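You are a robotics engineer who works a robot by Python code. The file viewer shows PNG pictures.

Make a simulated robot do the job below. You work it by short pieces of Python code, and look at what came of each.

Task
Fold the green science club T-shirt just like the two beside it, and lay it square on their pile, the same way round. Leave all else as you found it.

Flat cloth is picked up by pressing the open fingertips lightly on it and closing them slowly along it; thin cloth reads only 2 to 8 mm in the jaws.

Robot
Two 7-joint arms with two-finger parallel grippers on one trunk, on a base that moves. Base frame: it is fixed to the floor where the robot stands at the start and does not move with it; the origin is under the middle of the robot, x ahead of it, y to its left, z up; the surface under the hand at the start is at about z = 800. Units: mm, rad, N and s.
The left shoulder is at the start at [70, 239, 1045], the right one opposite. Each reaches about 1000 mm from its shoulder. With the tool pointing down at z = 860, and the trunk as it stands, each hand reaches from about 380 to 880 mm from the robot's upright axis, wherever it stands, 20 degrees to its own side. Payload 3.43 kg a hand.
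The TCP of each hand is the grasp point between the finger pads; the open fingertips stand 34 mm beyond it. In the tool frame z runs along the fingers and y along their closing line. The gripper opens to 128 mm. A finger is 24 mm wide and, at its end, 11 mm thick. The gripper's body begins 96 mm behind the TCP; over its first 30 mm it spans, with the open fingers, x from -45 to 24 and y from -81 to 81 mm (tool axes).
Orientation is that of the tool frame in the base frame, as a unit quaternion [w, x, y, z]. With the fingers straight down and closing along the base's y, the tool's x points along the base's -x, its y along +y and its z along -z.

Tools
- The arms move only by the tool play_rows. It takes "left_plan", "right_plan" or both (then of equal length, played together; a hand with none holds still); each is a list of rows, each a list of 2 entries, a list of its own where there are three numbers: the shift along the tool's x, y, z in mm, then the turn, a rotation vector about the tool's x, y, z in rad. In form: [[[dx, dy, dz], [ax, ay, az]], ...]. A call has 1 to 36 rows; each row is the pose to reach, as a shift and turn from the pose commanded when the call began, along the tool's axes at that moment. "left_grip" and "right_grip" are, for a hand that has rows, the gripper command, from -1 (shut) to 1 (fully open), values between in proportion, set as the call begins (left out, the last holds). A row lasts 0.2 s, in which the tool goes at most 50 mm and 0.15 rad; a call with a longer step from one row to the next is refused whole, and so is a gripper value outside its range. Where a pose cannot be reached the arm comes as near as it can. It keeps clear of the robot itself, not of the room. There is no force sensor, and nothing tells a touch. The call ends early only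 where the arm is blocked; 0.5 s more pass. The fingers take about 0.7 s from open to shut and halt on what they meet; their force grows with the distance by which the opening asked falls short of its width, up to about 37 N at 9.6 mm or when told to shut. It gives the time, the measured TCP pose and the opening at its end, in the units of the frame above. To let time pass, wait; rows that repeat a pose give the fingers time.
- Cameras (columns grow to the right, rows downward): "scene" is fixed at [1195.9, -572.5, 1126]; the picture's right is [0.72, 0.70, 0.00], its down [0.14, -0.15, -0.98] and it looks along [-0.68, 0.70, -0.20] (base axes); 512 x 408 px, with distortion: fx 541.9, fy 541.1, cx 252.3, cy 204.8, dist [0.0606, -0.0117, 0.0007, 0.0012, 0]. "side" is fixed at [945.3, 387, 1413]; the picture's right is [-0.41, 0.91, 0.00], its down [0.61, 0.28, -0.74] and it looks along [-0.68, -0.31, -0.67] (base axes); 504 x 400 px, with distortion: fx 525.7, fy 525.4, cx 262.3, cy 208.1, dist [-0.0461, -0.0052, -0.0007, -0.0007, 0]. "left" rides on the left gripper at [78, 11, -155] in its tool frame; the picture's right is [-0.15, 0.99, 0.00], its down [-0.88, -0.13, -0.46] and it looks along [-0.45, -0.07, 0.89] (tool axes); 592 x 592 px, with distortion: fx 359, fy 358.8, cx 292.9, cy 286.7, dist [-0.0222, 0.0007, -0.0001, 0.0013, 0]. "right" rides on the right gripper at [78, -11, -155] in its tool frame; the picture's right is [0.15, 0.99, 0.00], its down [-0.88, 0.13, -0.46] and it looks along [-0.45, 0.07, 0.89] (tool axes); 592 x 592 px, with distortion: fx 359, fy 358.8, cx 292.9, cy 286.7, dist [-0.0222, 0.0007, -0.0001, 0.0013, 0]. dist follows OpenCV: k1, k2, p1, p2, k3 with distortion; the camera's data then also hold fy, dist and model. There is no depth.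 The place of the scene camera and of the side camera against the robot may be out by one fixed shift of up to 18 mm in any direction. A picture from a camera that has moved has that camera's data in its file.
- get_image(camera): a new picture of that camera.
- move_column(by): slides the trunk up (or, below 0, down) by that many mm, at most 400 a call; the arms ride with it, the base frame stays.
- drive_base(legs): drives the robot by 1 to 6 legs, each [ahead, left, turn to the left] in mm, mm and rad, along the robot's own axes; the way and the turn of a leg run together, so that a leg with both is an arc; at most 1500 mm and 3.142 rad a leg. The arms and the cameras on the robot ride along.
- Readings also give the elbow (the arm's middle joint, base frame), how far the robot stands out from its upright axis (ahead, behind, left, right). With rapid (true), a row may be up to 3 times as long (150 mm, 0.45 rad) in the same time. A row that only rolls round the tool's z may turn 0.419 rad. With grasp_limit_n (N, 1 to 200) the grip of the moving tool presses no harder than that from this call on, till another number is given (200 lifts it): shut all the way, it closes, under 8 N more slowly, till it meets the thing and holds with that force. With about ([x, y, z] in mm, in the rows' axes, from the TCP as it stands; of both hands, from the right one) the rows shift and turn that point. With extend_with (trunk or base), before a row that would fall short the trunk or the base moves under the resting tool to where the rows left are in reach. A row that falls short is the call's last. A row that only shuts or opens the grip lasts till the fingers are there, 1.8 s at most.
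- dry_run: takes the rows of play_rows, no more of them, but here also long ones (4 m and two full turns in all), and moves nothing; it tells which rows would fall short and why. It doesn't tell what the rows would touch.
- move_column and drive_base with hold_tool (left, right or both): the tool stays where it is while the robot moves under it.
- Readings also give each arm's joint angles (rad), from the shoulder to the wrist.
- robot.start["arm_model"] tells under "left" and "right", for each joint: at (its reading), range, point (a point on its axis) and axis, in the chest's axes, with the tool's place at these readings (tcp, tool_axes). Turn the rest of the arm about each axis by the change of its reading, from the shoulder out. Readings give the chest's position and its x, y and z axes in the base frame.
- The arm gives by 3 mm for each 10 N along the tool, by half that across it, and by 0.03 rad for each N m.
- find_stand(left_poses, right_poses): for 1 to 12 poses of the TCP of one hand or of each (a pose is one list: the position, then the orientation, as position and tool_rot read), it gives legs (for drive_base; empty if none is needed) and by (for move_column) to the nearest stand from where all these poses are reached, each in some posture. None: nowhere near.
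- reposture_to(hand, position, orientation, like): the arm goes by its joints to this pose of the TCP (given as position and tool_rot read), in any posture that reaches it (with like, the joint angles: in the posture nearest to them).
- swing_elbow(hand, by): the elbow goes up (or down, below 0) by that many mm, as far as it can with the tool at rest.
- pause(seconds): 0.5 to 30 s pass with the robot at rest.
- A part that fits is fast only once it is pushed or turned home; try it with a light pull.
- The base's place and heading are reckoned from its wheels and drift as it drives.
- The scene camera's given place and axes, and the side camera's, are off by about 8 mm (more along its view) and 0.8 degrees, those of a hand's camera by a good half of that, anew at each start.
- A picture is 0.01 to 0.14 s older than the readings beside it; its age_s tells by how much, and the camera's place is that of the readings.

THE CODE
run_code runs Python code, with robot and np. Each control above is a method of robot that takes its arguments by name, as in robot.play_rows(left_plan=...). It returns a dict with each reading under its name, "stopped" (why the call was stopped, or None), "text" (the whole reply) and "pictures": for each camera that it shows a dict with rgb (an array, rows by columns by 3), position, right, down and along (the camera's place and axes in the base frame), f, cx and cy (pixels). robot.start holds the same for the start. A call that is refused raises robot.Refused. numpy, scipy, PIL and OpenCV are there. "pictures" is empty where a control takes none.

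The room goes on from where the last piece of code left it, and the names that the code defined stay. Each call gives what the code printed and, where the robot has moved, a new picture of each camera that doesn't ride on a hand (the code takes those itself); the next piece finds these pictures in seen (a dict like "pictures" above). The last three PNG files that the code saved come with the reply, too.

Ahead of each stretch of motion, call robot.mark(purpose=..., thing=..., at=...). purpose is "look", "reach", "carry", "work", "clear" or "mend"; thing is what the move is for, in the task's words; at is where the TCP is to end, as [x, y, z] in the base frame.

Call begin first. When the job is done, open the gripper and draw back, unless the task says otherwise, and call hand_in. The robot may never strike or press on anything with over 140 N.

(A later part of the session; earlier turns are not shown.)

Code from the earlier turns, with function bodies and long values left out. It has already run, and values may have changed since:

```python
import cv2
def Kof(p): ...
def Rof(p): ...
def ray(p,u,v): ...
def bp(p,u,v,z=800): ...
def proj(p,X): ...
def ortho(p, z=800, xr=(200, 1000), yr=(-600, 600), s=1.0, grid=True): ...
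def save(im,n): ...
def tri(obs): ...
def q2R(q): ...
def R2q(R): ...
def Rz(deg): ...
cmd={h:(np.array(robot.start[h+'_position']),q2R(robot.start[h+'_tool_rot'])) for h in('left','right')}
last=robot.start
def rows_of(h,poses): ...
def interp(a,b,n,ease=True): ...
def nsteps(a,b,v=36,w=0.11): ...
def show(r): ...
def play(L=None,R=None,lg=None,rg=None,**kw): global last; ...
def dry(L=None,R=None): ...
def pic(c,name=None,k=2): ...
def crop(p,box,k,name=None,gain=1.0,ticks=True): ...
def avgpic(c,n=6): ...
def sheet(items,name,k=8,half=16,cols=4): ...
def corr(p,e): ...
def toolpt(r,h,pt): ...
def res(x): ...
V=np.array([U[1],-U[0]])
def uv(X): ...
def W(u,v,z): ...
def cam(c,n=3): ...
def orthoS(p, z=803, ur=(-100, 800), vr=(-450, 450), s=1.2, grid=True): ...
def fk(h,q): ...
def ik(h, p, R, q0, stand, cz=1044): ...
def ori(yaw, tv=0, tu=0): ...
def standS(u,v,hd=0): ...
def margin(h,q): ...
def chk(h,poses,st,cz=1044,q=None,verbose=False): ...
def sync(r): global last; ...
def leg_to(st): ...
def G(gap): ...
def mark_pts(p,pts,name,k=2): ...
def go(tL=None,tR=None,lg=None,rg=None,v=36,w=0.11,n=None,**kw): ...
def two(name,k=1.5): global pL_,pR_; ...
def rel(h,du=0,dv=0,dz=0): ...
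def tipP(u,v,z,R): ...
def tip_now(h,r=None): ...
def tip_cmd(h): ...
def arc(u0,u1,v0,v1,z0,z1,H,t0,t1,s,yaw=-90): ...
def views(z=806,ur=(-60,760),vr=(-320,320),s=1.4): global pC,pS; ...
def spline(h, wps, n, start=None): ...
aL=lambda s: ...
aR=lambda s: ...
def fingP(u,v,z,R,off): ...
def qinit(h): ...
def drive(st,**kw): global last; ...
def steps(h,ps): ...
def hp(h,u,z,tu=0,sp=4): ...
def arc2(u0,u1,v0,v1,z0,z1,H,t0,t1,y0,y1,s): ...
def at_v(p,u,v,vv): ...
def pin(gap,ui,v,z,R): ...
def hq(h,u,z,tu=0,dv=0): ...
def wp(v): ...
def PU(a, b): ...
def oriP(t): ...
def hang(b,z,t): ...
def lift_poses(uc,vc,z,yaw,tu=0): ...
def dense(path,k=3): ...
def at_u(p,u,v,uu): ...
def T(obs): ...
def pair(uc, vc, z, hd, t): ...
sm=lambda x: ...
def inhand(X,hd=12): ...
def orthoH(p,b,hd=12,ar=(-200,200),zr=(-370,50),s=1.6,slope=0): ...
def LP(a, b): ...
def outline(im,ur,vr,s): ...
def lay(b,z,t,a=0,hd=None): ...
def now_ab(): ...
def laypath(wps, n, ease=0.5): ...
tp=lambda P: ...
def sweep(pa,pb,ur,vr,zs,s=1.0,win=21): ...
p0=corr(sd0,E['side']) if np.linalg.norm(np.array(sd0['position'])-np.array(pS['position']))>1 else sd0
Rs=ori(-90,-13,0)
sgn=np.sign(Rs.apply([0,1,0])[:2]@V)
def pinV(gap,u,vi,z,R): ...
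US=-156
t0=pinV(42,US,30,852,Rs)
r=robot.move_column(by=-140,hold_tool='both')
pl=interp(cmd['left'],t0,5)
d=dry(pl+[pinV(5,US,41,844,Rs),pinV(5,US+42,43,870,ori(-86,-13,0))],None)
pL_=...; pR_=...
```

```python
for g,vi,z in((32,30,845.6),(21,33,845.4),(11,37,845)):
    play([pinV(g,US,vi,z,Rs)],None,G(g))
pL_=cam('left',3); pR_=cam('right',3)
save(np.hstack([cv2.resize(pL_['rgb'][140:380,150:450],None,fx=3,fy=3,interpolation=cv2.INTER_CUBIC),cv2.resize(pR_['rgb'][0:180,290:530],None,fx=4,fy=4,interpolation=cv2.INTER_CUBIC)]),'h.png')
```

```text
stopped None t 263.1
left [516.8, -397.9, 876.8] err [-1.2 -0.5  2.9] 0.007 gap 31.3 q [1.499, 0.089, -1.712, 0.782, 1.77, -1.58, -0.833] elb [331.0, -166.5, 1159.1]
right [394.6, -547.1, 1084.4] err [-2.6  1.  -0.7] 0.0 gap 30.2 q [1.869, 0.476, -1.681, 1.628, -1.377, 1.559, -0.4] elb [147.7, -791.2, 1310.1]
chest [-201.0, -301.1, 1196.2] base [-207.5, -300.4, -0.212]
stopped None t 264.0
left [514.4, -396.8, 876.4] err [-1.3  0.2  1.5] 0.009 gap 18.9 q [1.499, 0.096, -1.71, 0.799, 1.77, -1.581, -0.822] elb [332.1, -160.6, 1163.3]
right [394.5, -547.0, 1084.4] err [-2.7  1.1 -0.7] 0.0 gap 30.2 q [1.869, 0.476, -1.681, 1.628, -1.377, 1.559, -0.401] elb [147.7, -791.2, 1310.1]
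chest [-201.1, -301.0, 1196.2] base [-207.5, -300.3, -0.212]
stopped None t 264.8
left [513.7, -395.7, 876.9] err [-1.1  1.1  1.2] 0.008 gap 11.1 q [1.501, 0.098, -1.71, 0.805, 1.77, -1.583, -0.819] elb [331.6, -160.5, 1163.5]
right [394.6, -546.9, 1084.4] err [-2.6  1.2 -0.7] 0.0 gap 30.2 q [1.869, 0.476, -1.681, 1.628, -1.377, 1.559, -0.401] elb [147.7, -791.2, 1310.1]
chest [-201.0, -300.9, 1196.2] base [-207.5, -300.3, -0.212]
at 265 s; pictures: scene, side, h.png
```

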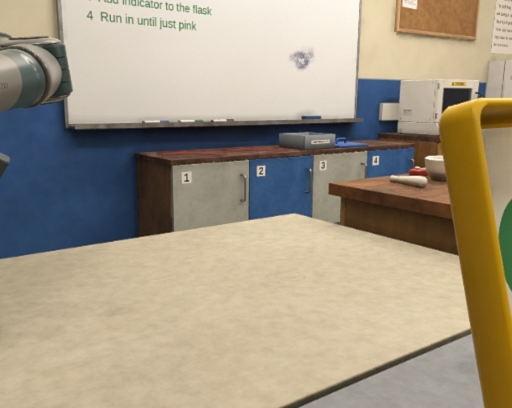

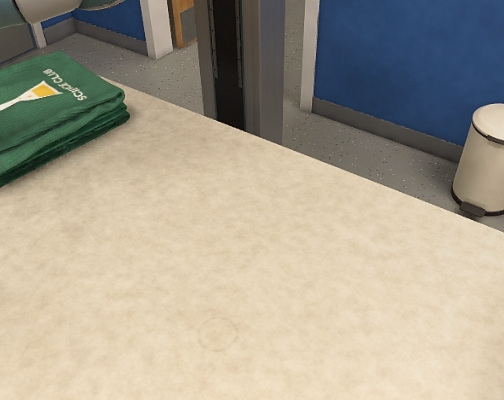

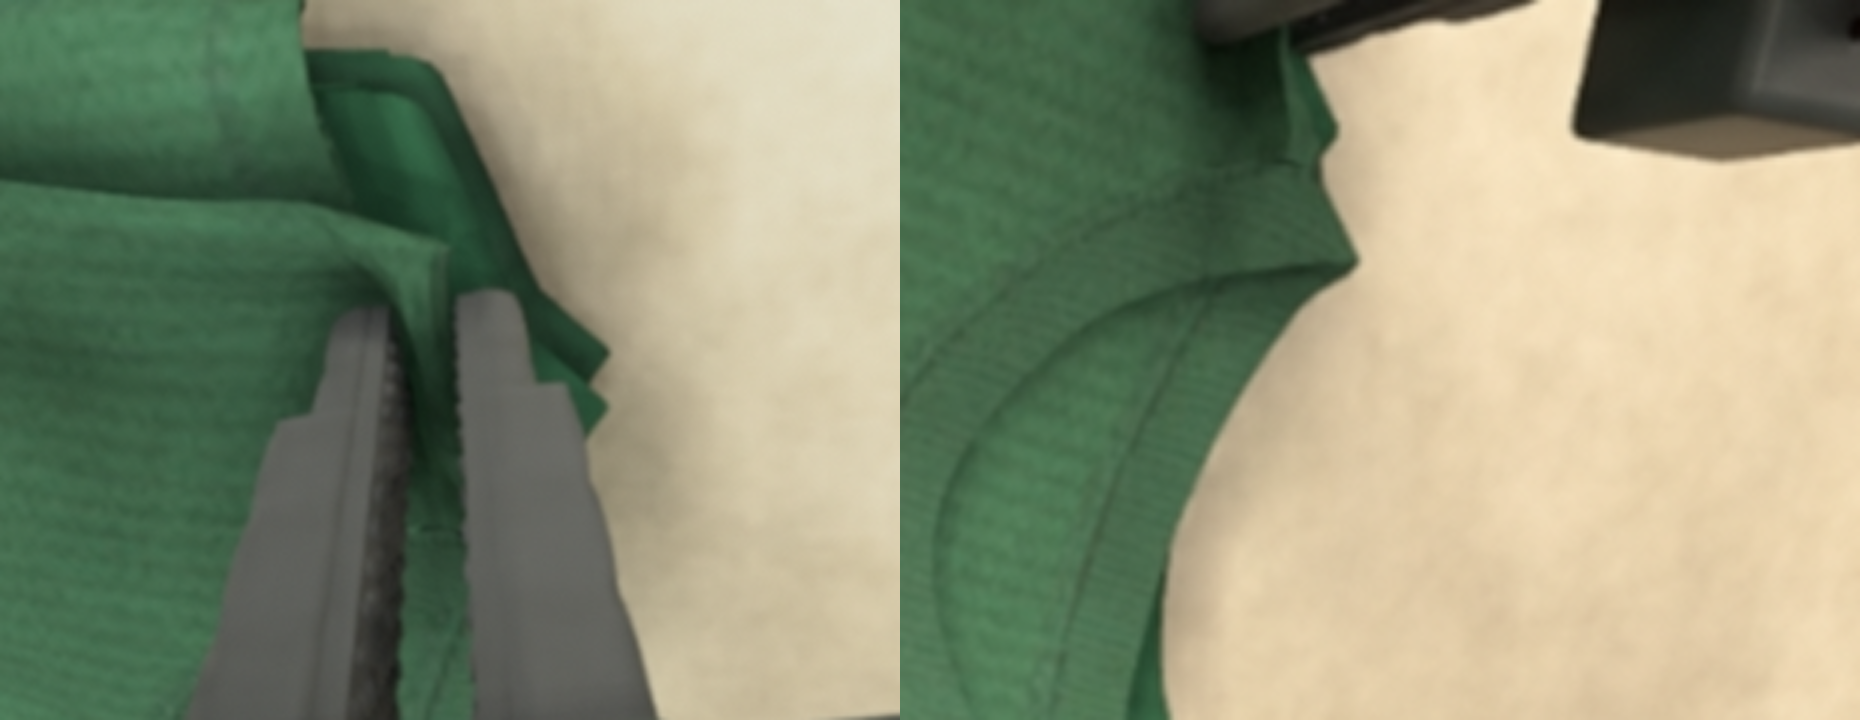

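```python
play([pinV(5,US,39.5,845.5,Rs)],None,-1)
t1=pinV(5,US+8,42,872,Rs)
robot.mark(purpose='work',thing='top half of the green T-shirt',at=[float(x) for x in t1[0]])
go(t1,None,n=4)
pL_=cam('left',3); pR_=cam('right',3)
save(np.hstack([cv2.resize(pL_['rgb'][100:460],None,fx=2,fy=2,interpolation=cv2.INTER_CUBIC),cv2.resize(pR_['rgb'][0:360,200:560],None,fx=2,fy=2,interpolation=cv2.INTER_CUBIC)]),'h.png')
```

```text
stopped None t 265.7
left [512.2, -396.8, 878.2] err [-2.2 -0.   1.4] 0.007 gap 3.4 q [1.501, 0.106, -1.707, 0.826, 1.768, -1.576, -0.808] elb [333.0, -156.5, 1162.2]
right [394.6, -547.0, 1084.4] err [-2.6  1.1 -0.7] 0.0 gap 30.2 q [1.869, 0.476, -1.681, 1.628, -1.377, 1.559, -0.401] elb [147.7, -791.2, 1310.1]
chest [-201.0, -301.0, 1196.2] base [-207.5, -300.3, -0.212]
stopped None t 266.9
left [516.5, -389.6, 904.3] err [-1.7 -0.3  1. ] 0.007 gap 3.4 q [1.532, 0.129, -1.688, 0.848, 1.773, -1.611, -0.803] elb [336.1, -146.6, 1178.6]
right [394.6, -546.9, 1084.5] err [-2.6  1.2 -0.6] 0.0 gap 30.2 q [1.869, 0.476, -1.681, 1.628, -1.377, 1.559, -0.401] elb [147.7, -791.2, 1310.1]
chest [-201.0, -300.8, 1196.2] base [-207.5, -300.3, -0.212]
at 267 s; pictures: scene, side, h.png
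```

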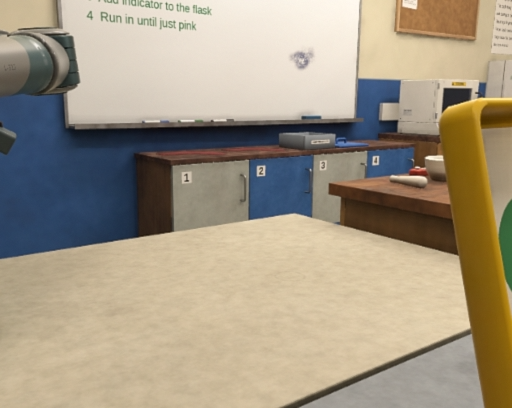

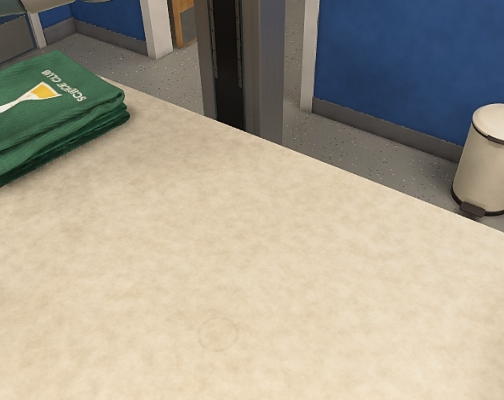

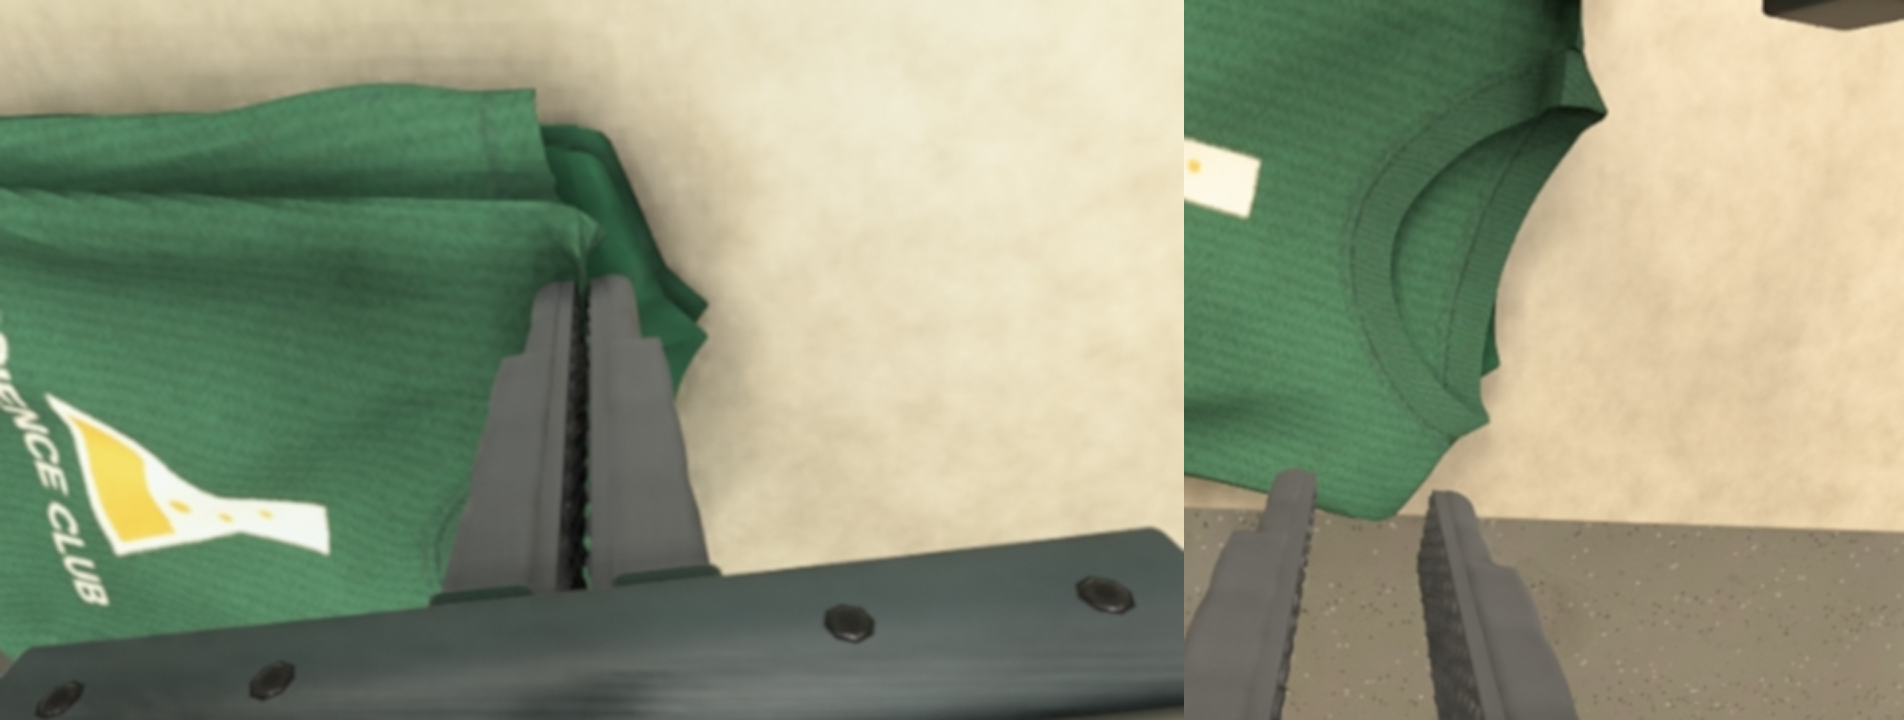

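```python
R2=ori(-85,-13,0)
t2=pinV(5,US+44,43,880,R2)
robot.mark(purpose='work',thing='top half of the green T-shirt',at=[float(x) for x in t2[0]])
go(t2,None,n=7)
pL_=cam('left',3); pR_=cam('right',3); pS=cam('side',3)
save(np.hstack([cv2.resize(pL_['rgb'][100:460],None,fx=2,fy=2,interpolation=cv2.INTER_CUBIC),cv2.resize(pS['rgb'][40:220,0:150],None,fx=4,fy=4,interpolation=cv2.INTER_CUBIC)]),'h.png')
ur,vr=(-440,-20),(-340,140)
save(np.hstack([outline(orthoS(p,855,ur,vr,1.8),ur,vr,1.8) for p in(pL_,pR_)]),'o2.png')
```

```text
stopped None t 269.1
left [523.4, -353.8, 913.1] err [-1.6 -0.6  1.8] 0.003 gap 3.4 q [1.553, 0.204, -1.705, 0.909, 1.792, -1.613, -0.735] elb [339.5, -115.9, 1185.6]
right [394.6, -546.8, 1084.4] err [-2.6  1.3 -0.7] 0.0 gap 30.2 q [1.869, 0.476, -1.681, 1.628, -1.377, 1.559, -0.4] elb [147.7, -791.2, 1310.1]
chest [-200.2, -300.4, 1197.3] base [-207.5, -300.3, -0.212]
at 269 s; pictures: scene, side, h.png, o2.png
```

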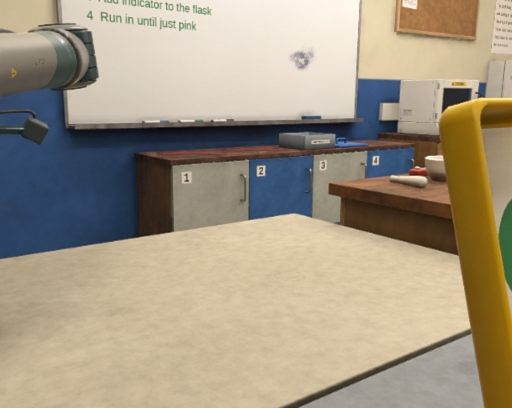

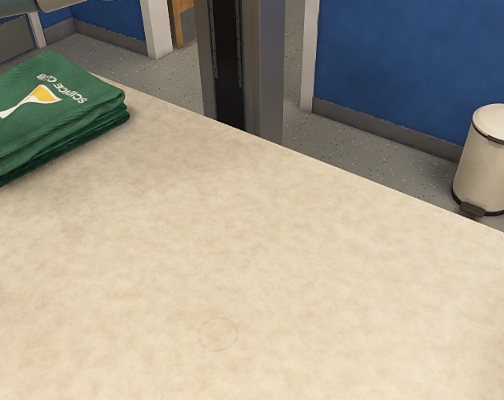

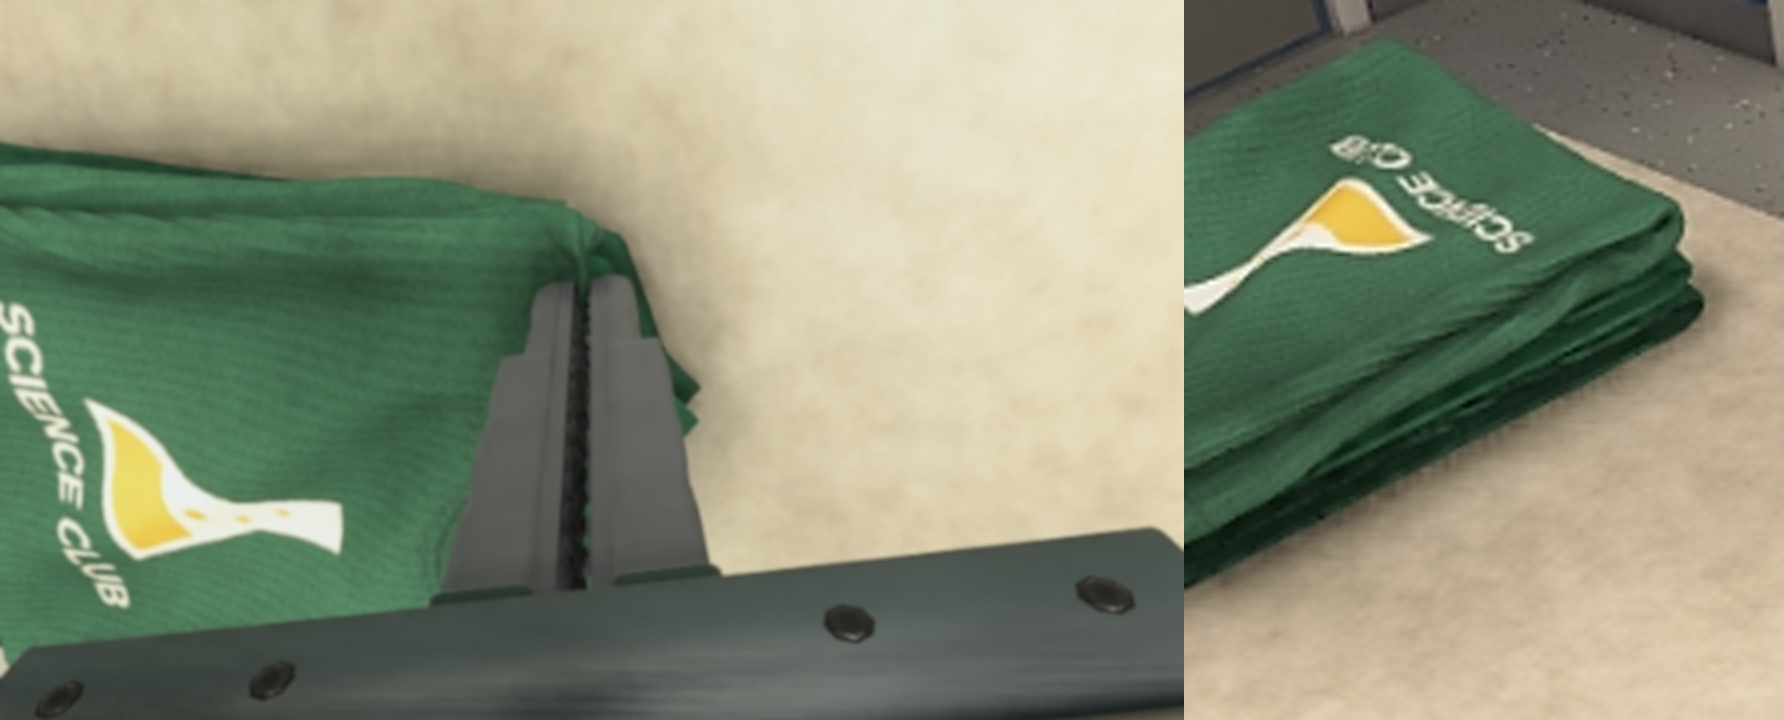

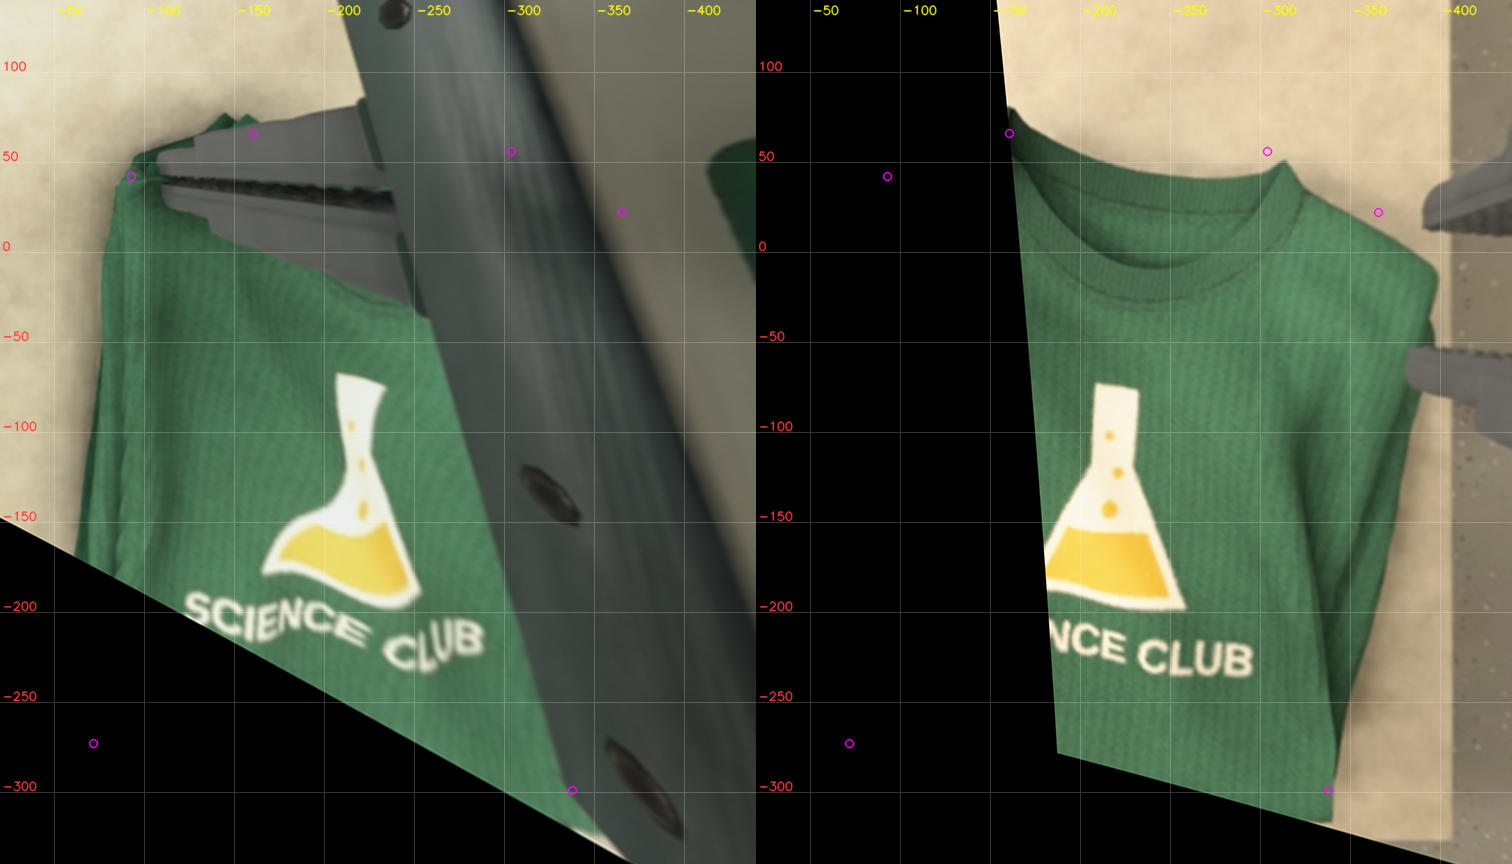

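```python
t3=pinV(5,US+41,41,860,ori(-86,-13,0))
robot.mark(purpose='work',thing='top half of the green T-shirt',at=[float(x) for x in t3[0]])
go(t3,None,n=3)
R3=ori(-86,-11,0)
robot.mark(purpose='clear',thing='top half of the green T-shirt',at=[float(x) for x in W(-75,30,985)])
play([pinV(26,US+41,39,861,ori(-86,-13,0))],None,G(26))
pl=[pinV(26,US+41,50,860,ori(-86,-12,0)),pinV(26,US+41,62,861,ori(-86,-9,0)),pinV(26,US+43,70,872,ori(-86,-6,0))]
pl+=spline('left',[(-100,70,915,ori(-89,-2,0)),(-75,10,965,oriP(2))],6,start=pl[-1])
print(steps('left',pl)); d=dry(pl,None)
if 'every row' in d['text']: play(pl,None)
pL_=cam('left',3); pR_=cam('right',3); pS=cam('side',3)
save(np.hstack([cv2.resize(pL_['rgb'][100:460],None,fx=2,fy=2,interpolation=cv2.INTER_CUBIC),cv2.resize(pS['rgb'][40:220,0:150],None,fx=4,fy=4,interpolation=cv2.INTER_CUBIC)]),'h.png')
ur,vr=(-440,-20),(-340,140)
save(np.hstack([outline(orthoS(p,850,ur,vr,1.8),ur,vr,1.8) for p in(pL_,pR_)]),'o2.png')
```

```text
stopped None t 270.3
left [521.3, -356.9, 893.3] err [-1.3 -0.9  2. ] 0.005 gap 3.4 q [1.524, 0.199, -1.705, 0.908, 1.773, -1.588, -0.747] elb [342.8, -118.7, 1174.3]
right [394.7, -546.6, 1084.4] err [-2.5  1.5 -0.7] 0.003 gap 30.2 q [1.869, 0.476, -1.681, 1.628, -1.377, 1.559, -0.4] elb [147.7, -791.2, 1310.1]
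chest [-200.2, -300.3, 1197.3] base [-207.5, -300.3, -0.212]
stopped None t 271.2
left [529.2, -356.6, 891.4] err [-1.6 -0.   1.4] 0.005 gap 26.1 q [1.52, 0.178, -1.702, 0.848, 1.77, -1.597, -0.785] elb [337.9, -127.2, 1170.6]
right [394.6, -546.7, 1084.4] err [-2.6  1.4 -0.7] 0.003 gap 30.2 q [1.869, 0.476, -1.681, 1.628, -1.377, 1.559, -0.4] elb [147.7, -791.2, 1310.1]
chest [-200.2, -300.4, 1197.3] base [-207.5, -300.3, -0.212]
(np.float64(26.0), 0.052)
every row is in reach
stopped None t 273.6
left [486.7, -311.0, 1001.0] err [-0.6 -0.8  2. ] 0.005 gap 26.1 q [1.733, 0.469, -1.712, 1.508, 1.682, -1.496, -0.574] elb [332.7, 1.8, 1254.7]
right [394.9, -546.9, 1084.6] err [-2.3  1.2 -0.5] 0.003 gap 30.2 q [1.871, 0.476, -1.681, 1.625, -1.375, 1.56, -0.403] elb [145.2, -792.1, 1307.5]
chest [-201.0, -300.4, 1194.2] base [-207.5, -300.3, -0.212]
at 274 s; pictures: scene, side, h.png, o2.png
```

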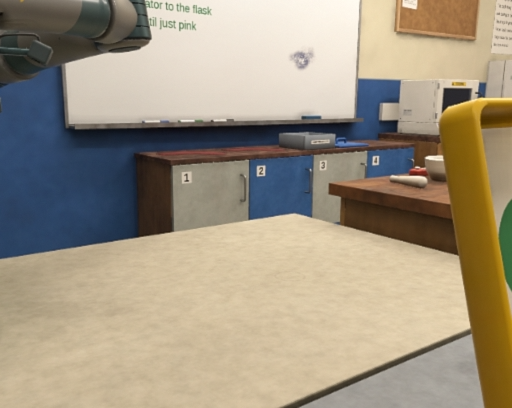

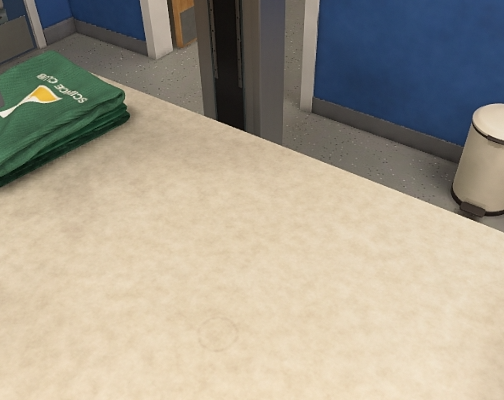

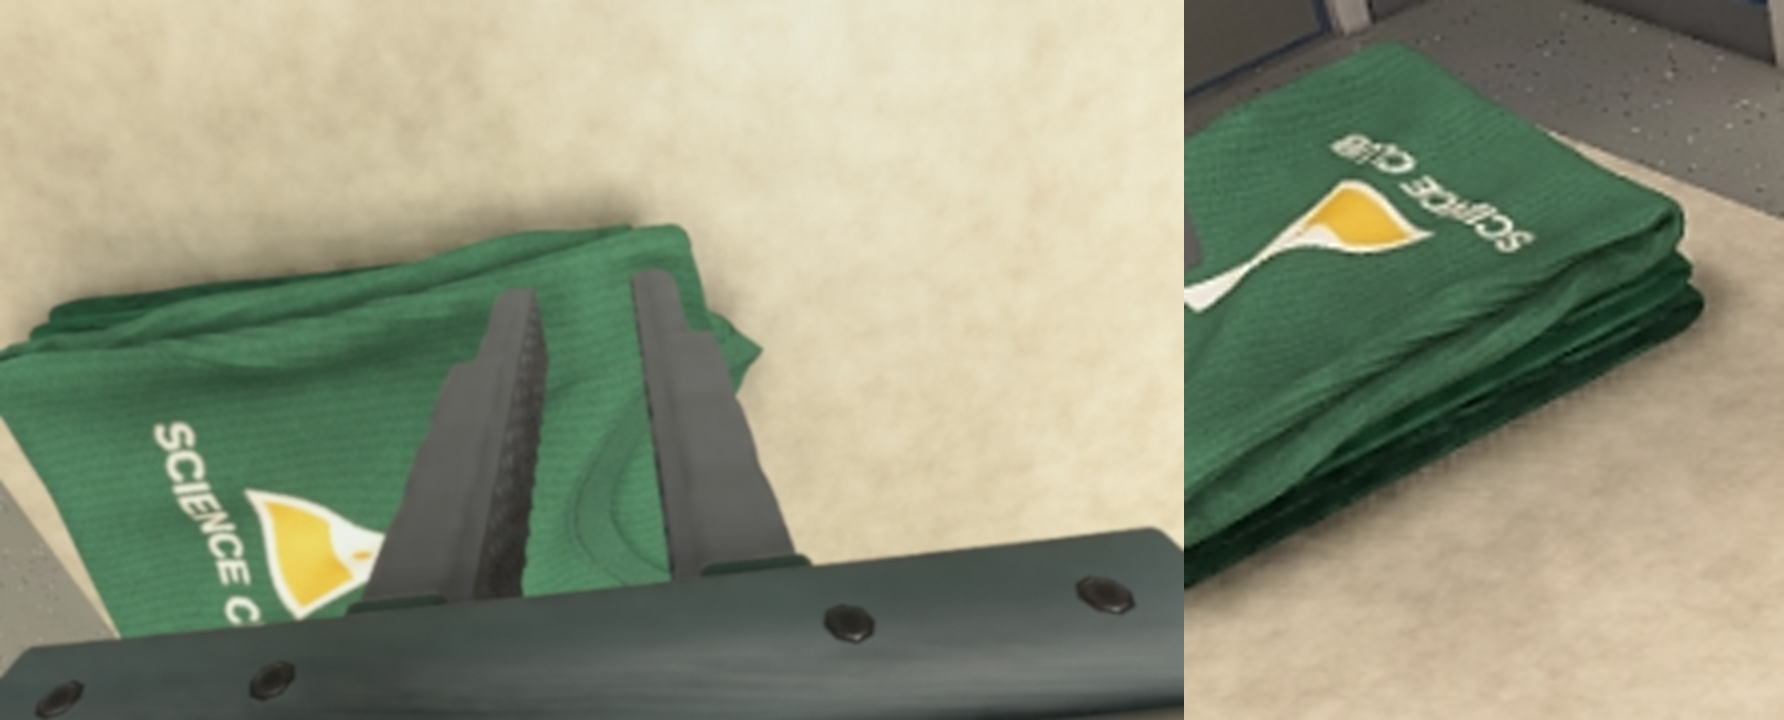

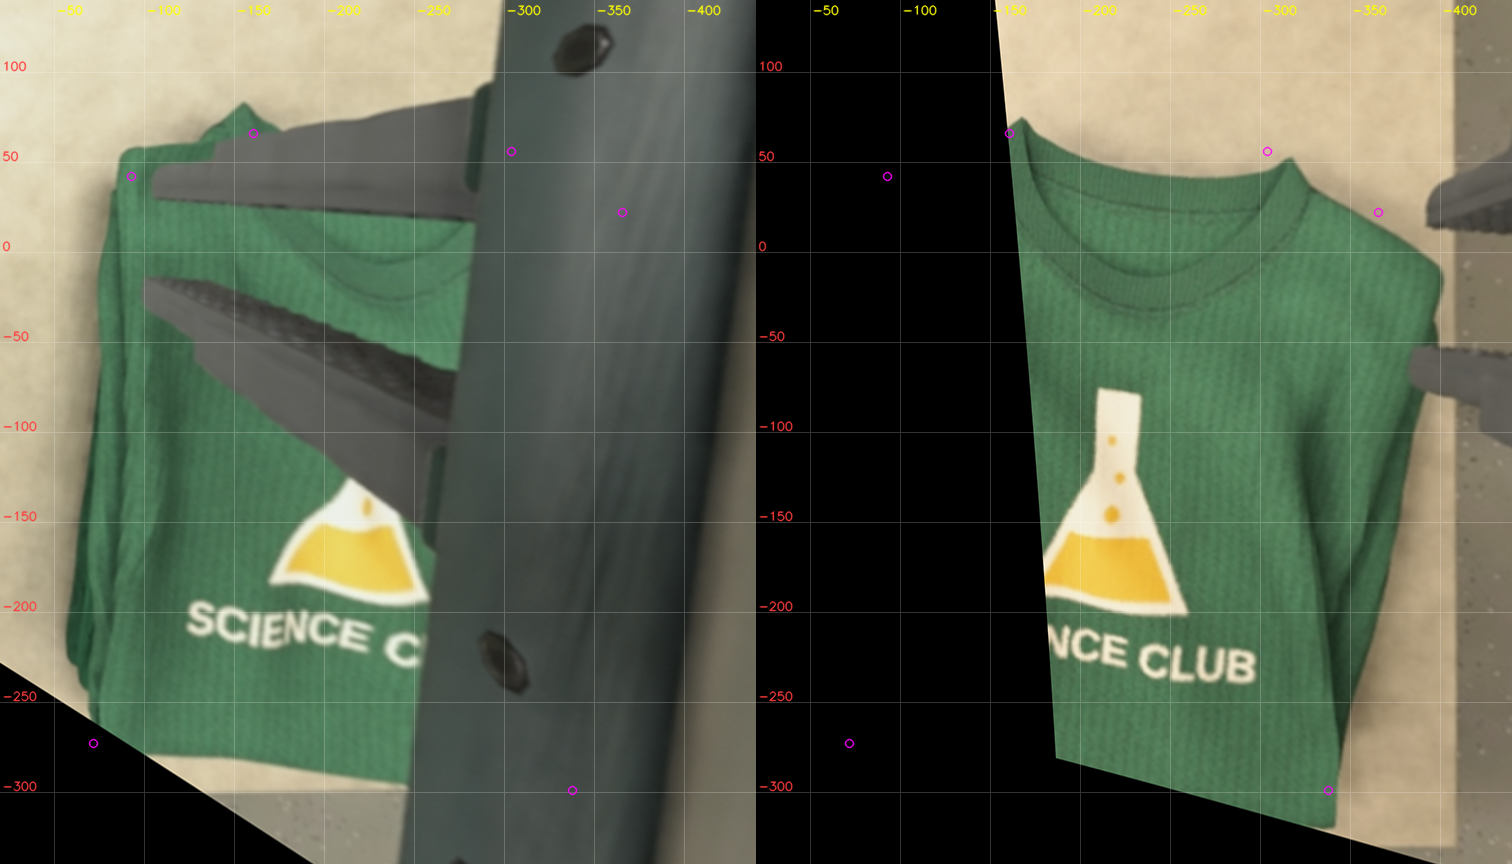

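```python
pR3=cam('right',6); pL3=cam('left',6); pS3=cam('side',6)
im=pR3['rgb'][0:300,0:440].astype(np.float32); im=np.clip((im-20)*1.7,0,255).astype(np.uint8)
save(cv2.resize(im,None,fx=3.5,fy=3.5,interpolation=cv2.INTER_CUBIC),'h.png')
save(cv2.resize(pS3['rgb'][40:200,0:150],None,fx=7,fy=7,interpolation=cv2.INTER_CUBIC),'s.png')
```

```text
at 274 s; pictures: h.png, s.png
```

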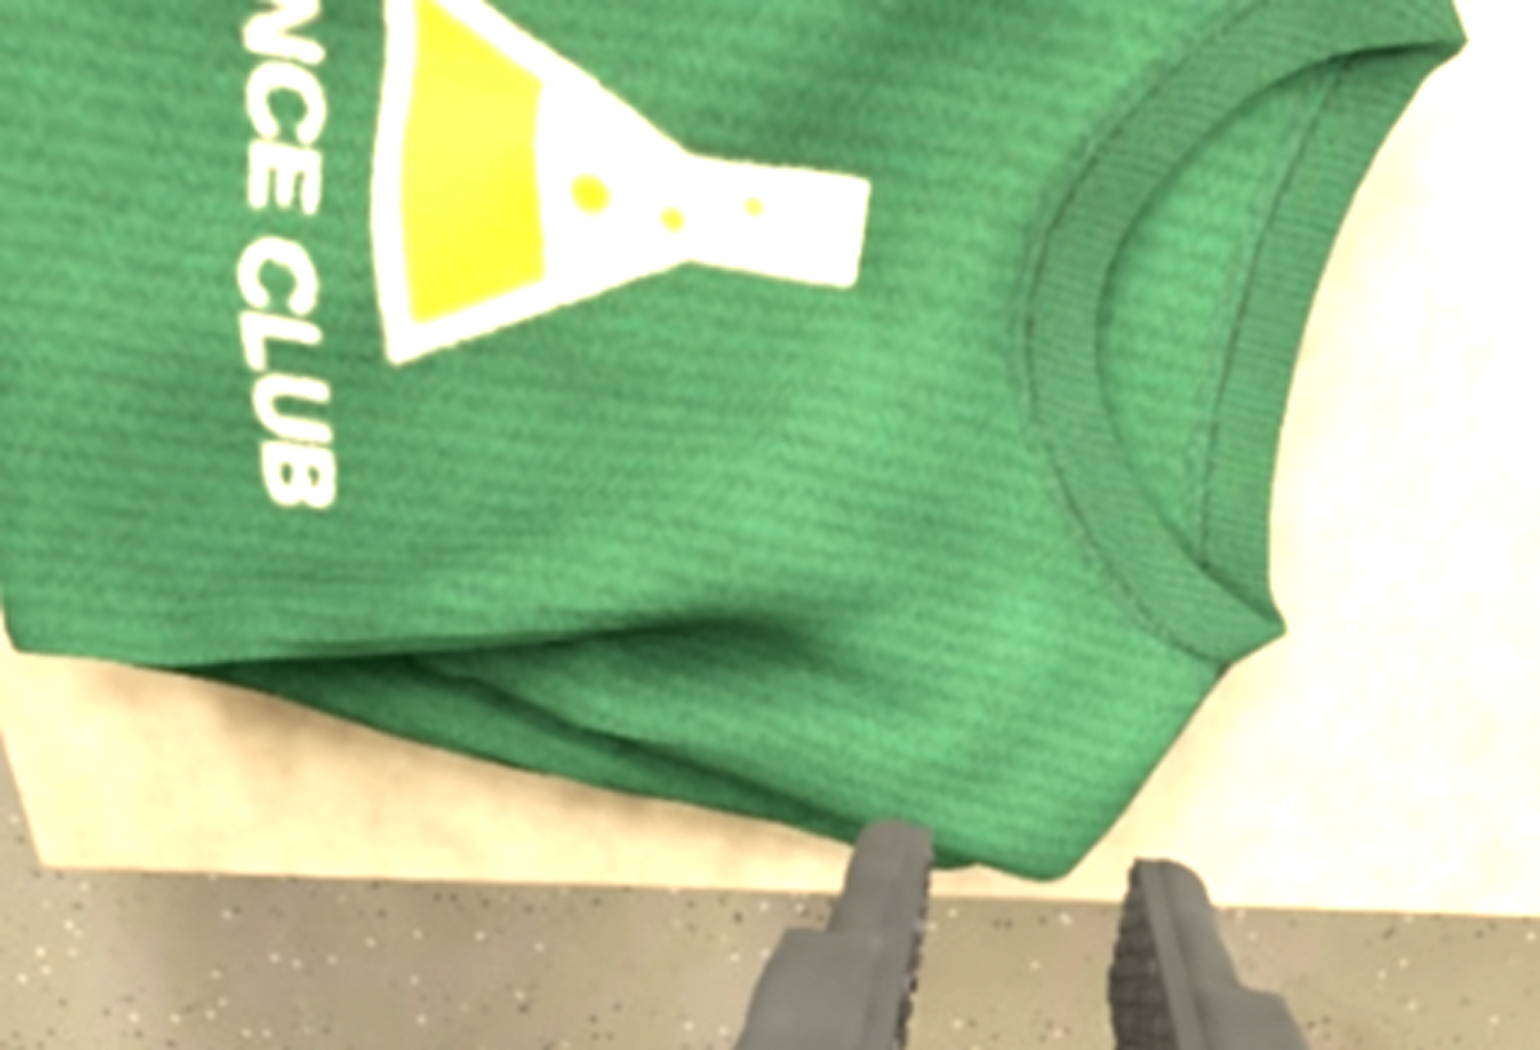

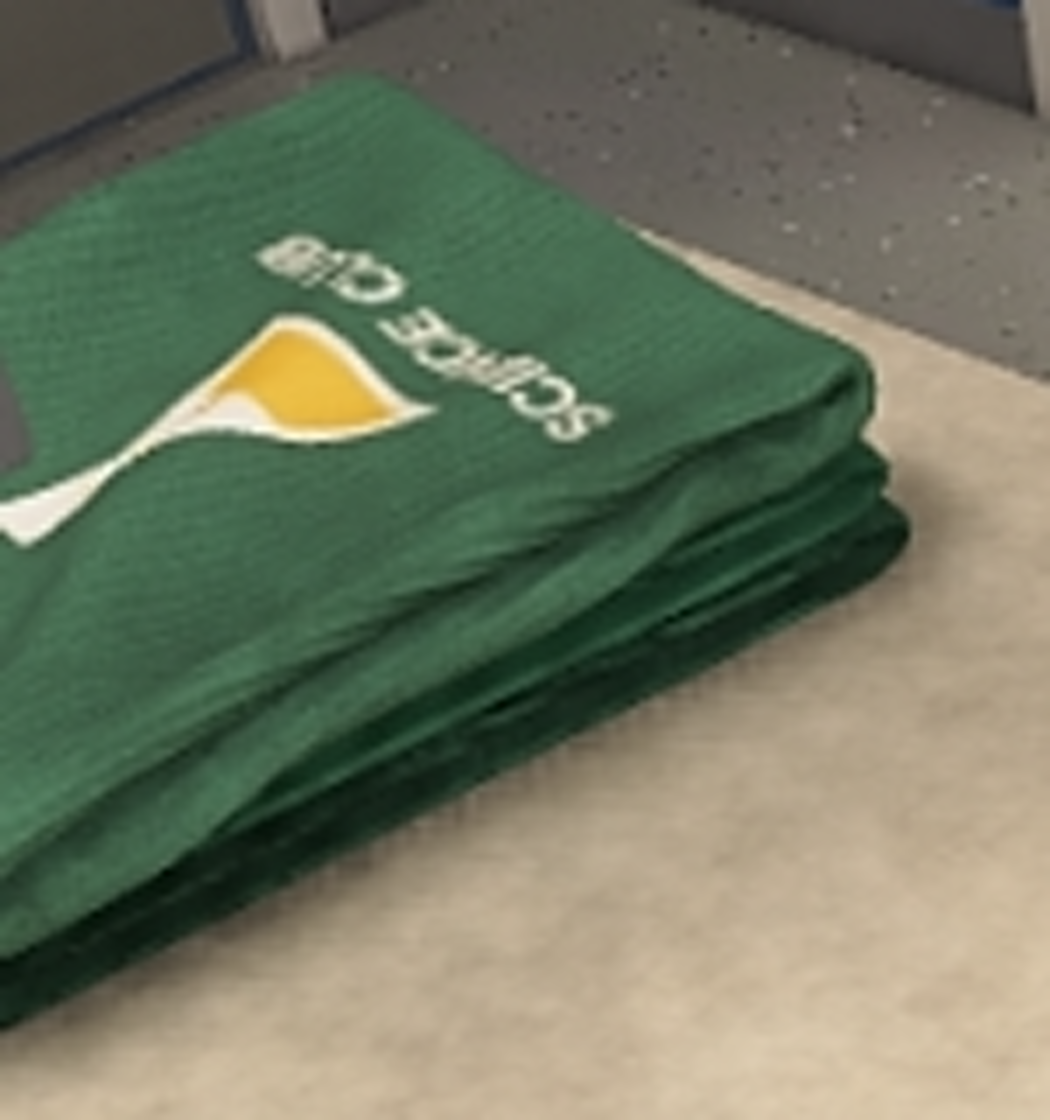

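```python
print('flask base R',T([(pR3,112,104),(pS3,42,84.5)]))
print('neck TL',T([(pR3,248.3,51.4),(pS3,3.3,117.7)]))
print('near R',T([(pR3,4.3,185.5),(pS3,49.5,50)]))
print('flask base L',T([(pL3,246/2,100+490/2),(pS3,62.3,98)]))
print('B',T([(pR3,335/3.5,505/3.5),(pS3,258/7,40+258/7)]))
for nm,px in(('hemR corner',(960,868)),('hemR mid',(620,792)),('hemR near',(250,692)),('top sh',(1050,880)),('top mid',(620,745))):
    print(nm,[uv(bp(pR3,px[0]/3.5,px[1]/3.5,z)).round() for z in(835,850,865)])
```

```text
flask base R (array([-259. , -202. ,  855.4]), [array([-3.9, -1.6]), array([-1.4,  0.8])])
neck TL (array([-210.6,  -75. ,  860.1]), [array([-0.5, -0.3]), array([-0.3,  0.1])])
near R (array([-334.1, -296.2,  879.7]), [array([3.1, 0.4]), array([ 0.7, -0.8])])
flask base L (array([-161.4, -177.8,  865.2]), [array([-4.8,  0.9]), array([-1.6,  1.4])])
B (array([-295.9, -220. ,  855.7]), [array([-1.1, -0.4]), array([-0.4,  0.2])])
hemR corner [array([-404.,  -42.]), array([-398.,  -42.]), array([-392.,  -43.])]
hemR mid [array([-382., -153.]), array([-377., -149.]), array([-372., -146.])]
hemR near [array([-355., -263.]), array([-351., -255.]), array([-347., -247.])]
top sh [array([-408.,  -11.]), array([-401.,  -13.]), array([-395.,  -14.])]
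top mid [array([-367., -152.]), array([-362., -148.]), array([-358., -145.])]
at 274 s; pictures: none, as the robot has not moved
```

```python
Rp=oriP(0)
cmd['right']=(np.array(last['right_position'])+0.0,cmd['right'][1])
pr=spline('right',[(-385,-65,975,oriP(2)),(-420,-84,900,Rp),(-423,-85,825,Rp)],10)
print(steps('right',pr)); d=dry(None,pr+[tipP(-365,-80,825,Rp)]*1)
if 'every row' in d['text']:
    robot.mark(purpose='mend',thing='pile of T-shirts',at=[float(x) for x in pr[-1][0]])
    play(None,pr,None,G(70))
    print(tip_now('right'))
    pR4=cam('right',3); pS4=cam('side',3); pL4=cam('left',3)
    save(cv2.resize(pR4['rgb'][0:420],None,fx=2.2,fy=2.2,interpolation=cv2.INTER_CUBIC),'h.png')
```

```text
(np.float64(32.6), 0.013)
every row is in reach
stopped None t 276.8
left [486.5, -311.4, 1000.9] err [-0.8 -1.2  1.9] 0.008 gap 26.1 q [1.733, 0.468, -1.712, 1.504, 1.684, -1.497, -0.576] elb [331.3, -2.3, 1253.3]
right [339.8, -640.0, 858.7] err [ 1.  -1.3 -0.3] 0.003 gap 69.9 q [1.562, 0.696, -1.824, 1.772, -1.635, 1.319, -0.456] elb [101.2, -867.6, 1183.1]
chest [-201.0, -300.0, 1193.3] base [-207.5, -300.3, -0.212]
[-424.2  -83.8  824.7]
at 277 s; pictures: scene, side, h.png
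```

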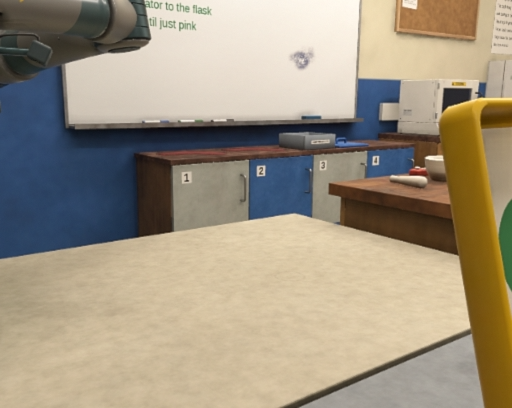

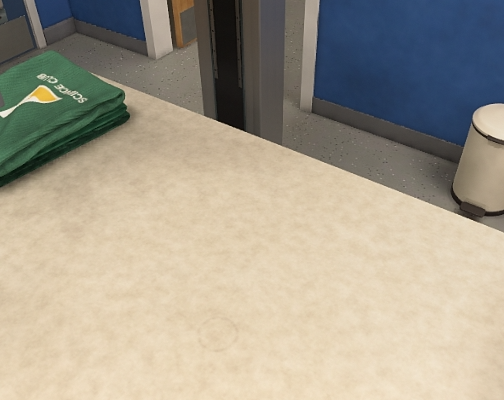

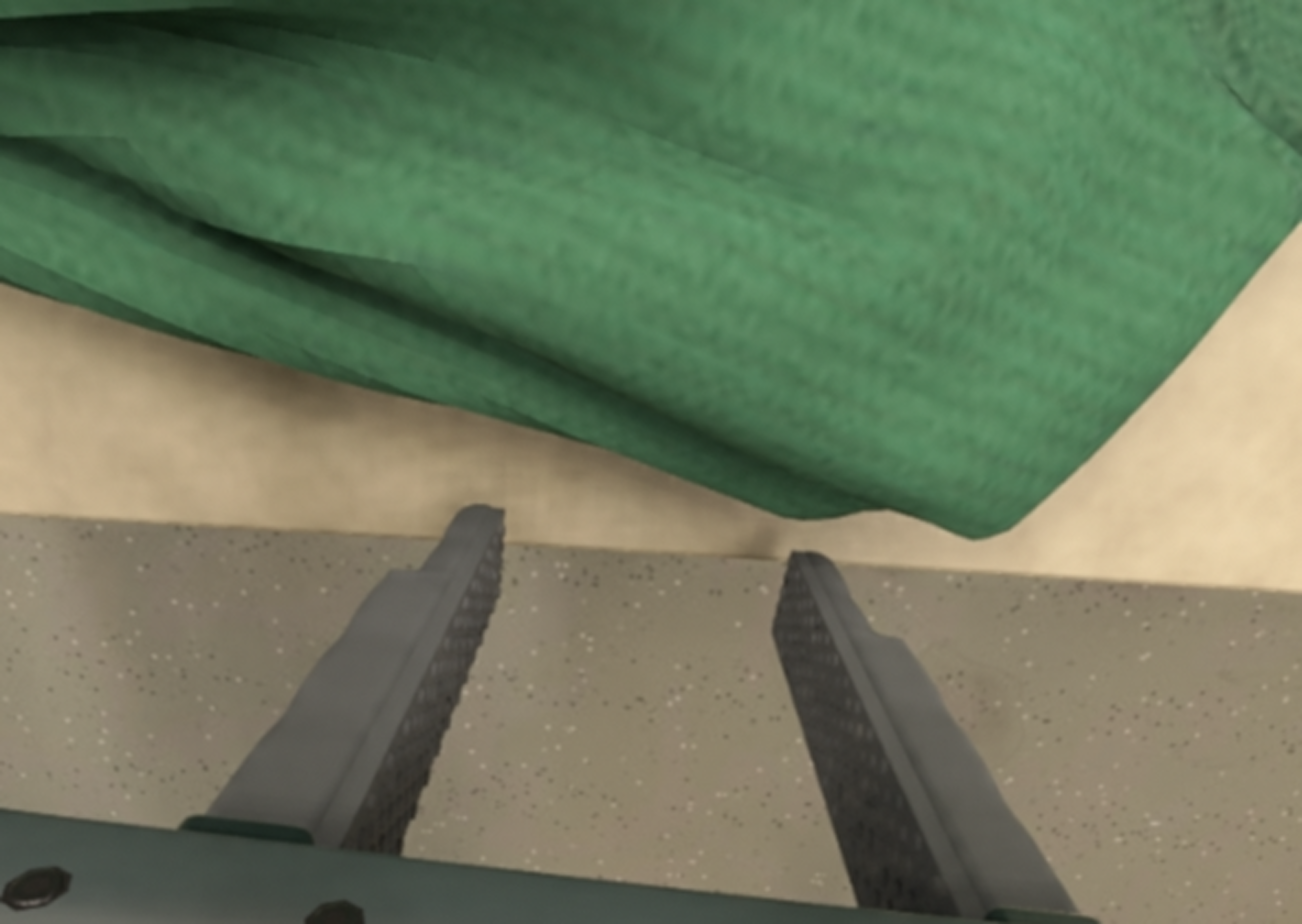

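```python
pr=spline('right',[(-408,-91,825,Rp),(-384,-90,825,Rp)],7)
robot.mark(purpose='mend',thing='pile of T-shirts',at=[float(x) for x in pr[-1][0]])
play(None,pr)
print(tip_now('right'))
def cmp3():
    global pR5,pS5,pL5
    pR5=cam('right',3); pS5=cam('side',4); pL5=cam('left',3)
    ur,vr=(-200,-40),(-330,90)
    save(np.hstack([orthoS(p,803,ur,vr,2) for p in(pSo,pS4,pS5)]+[orthoS(p,850,ur,vr,2) for p in(pL4,pL5)]),'o2.png')
    save(cv2.resize(pR5['rgb'][0:420],None,fx=2,fy=2,interpolation=cv2.INTER_CUBIC),'h.png')
pSo=p0
cmp3()
```

```text
stopped None t 278.6
left [486.6, -311.5, 1000.9] err [-0.7 -1.3  1.9] 0.008 gap 26.1 q [1.733, 0.468, -1.712, 1.504, 1.684, -1.497, -0.576] elb [331.3, -2.3, 1253.3]
right [341.6, -600.7, 859.3] err [ 1.5 -1.3  0.3] 0.005 gap 70.0 q [1.567, 0.625, -1.831, 1.782, -1.637, 1.318, -0.368] elb [121.2, -844.1, 1185.9]
chest [-200.8, -300.0, 1193.5] base [-207.5, -300.4, -0.212]
[-385.2  -88.3  825.3]
at 279 s; pictures: scene, side, o2.png, h.png
```

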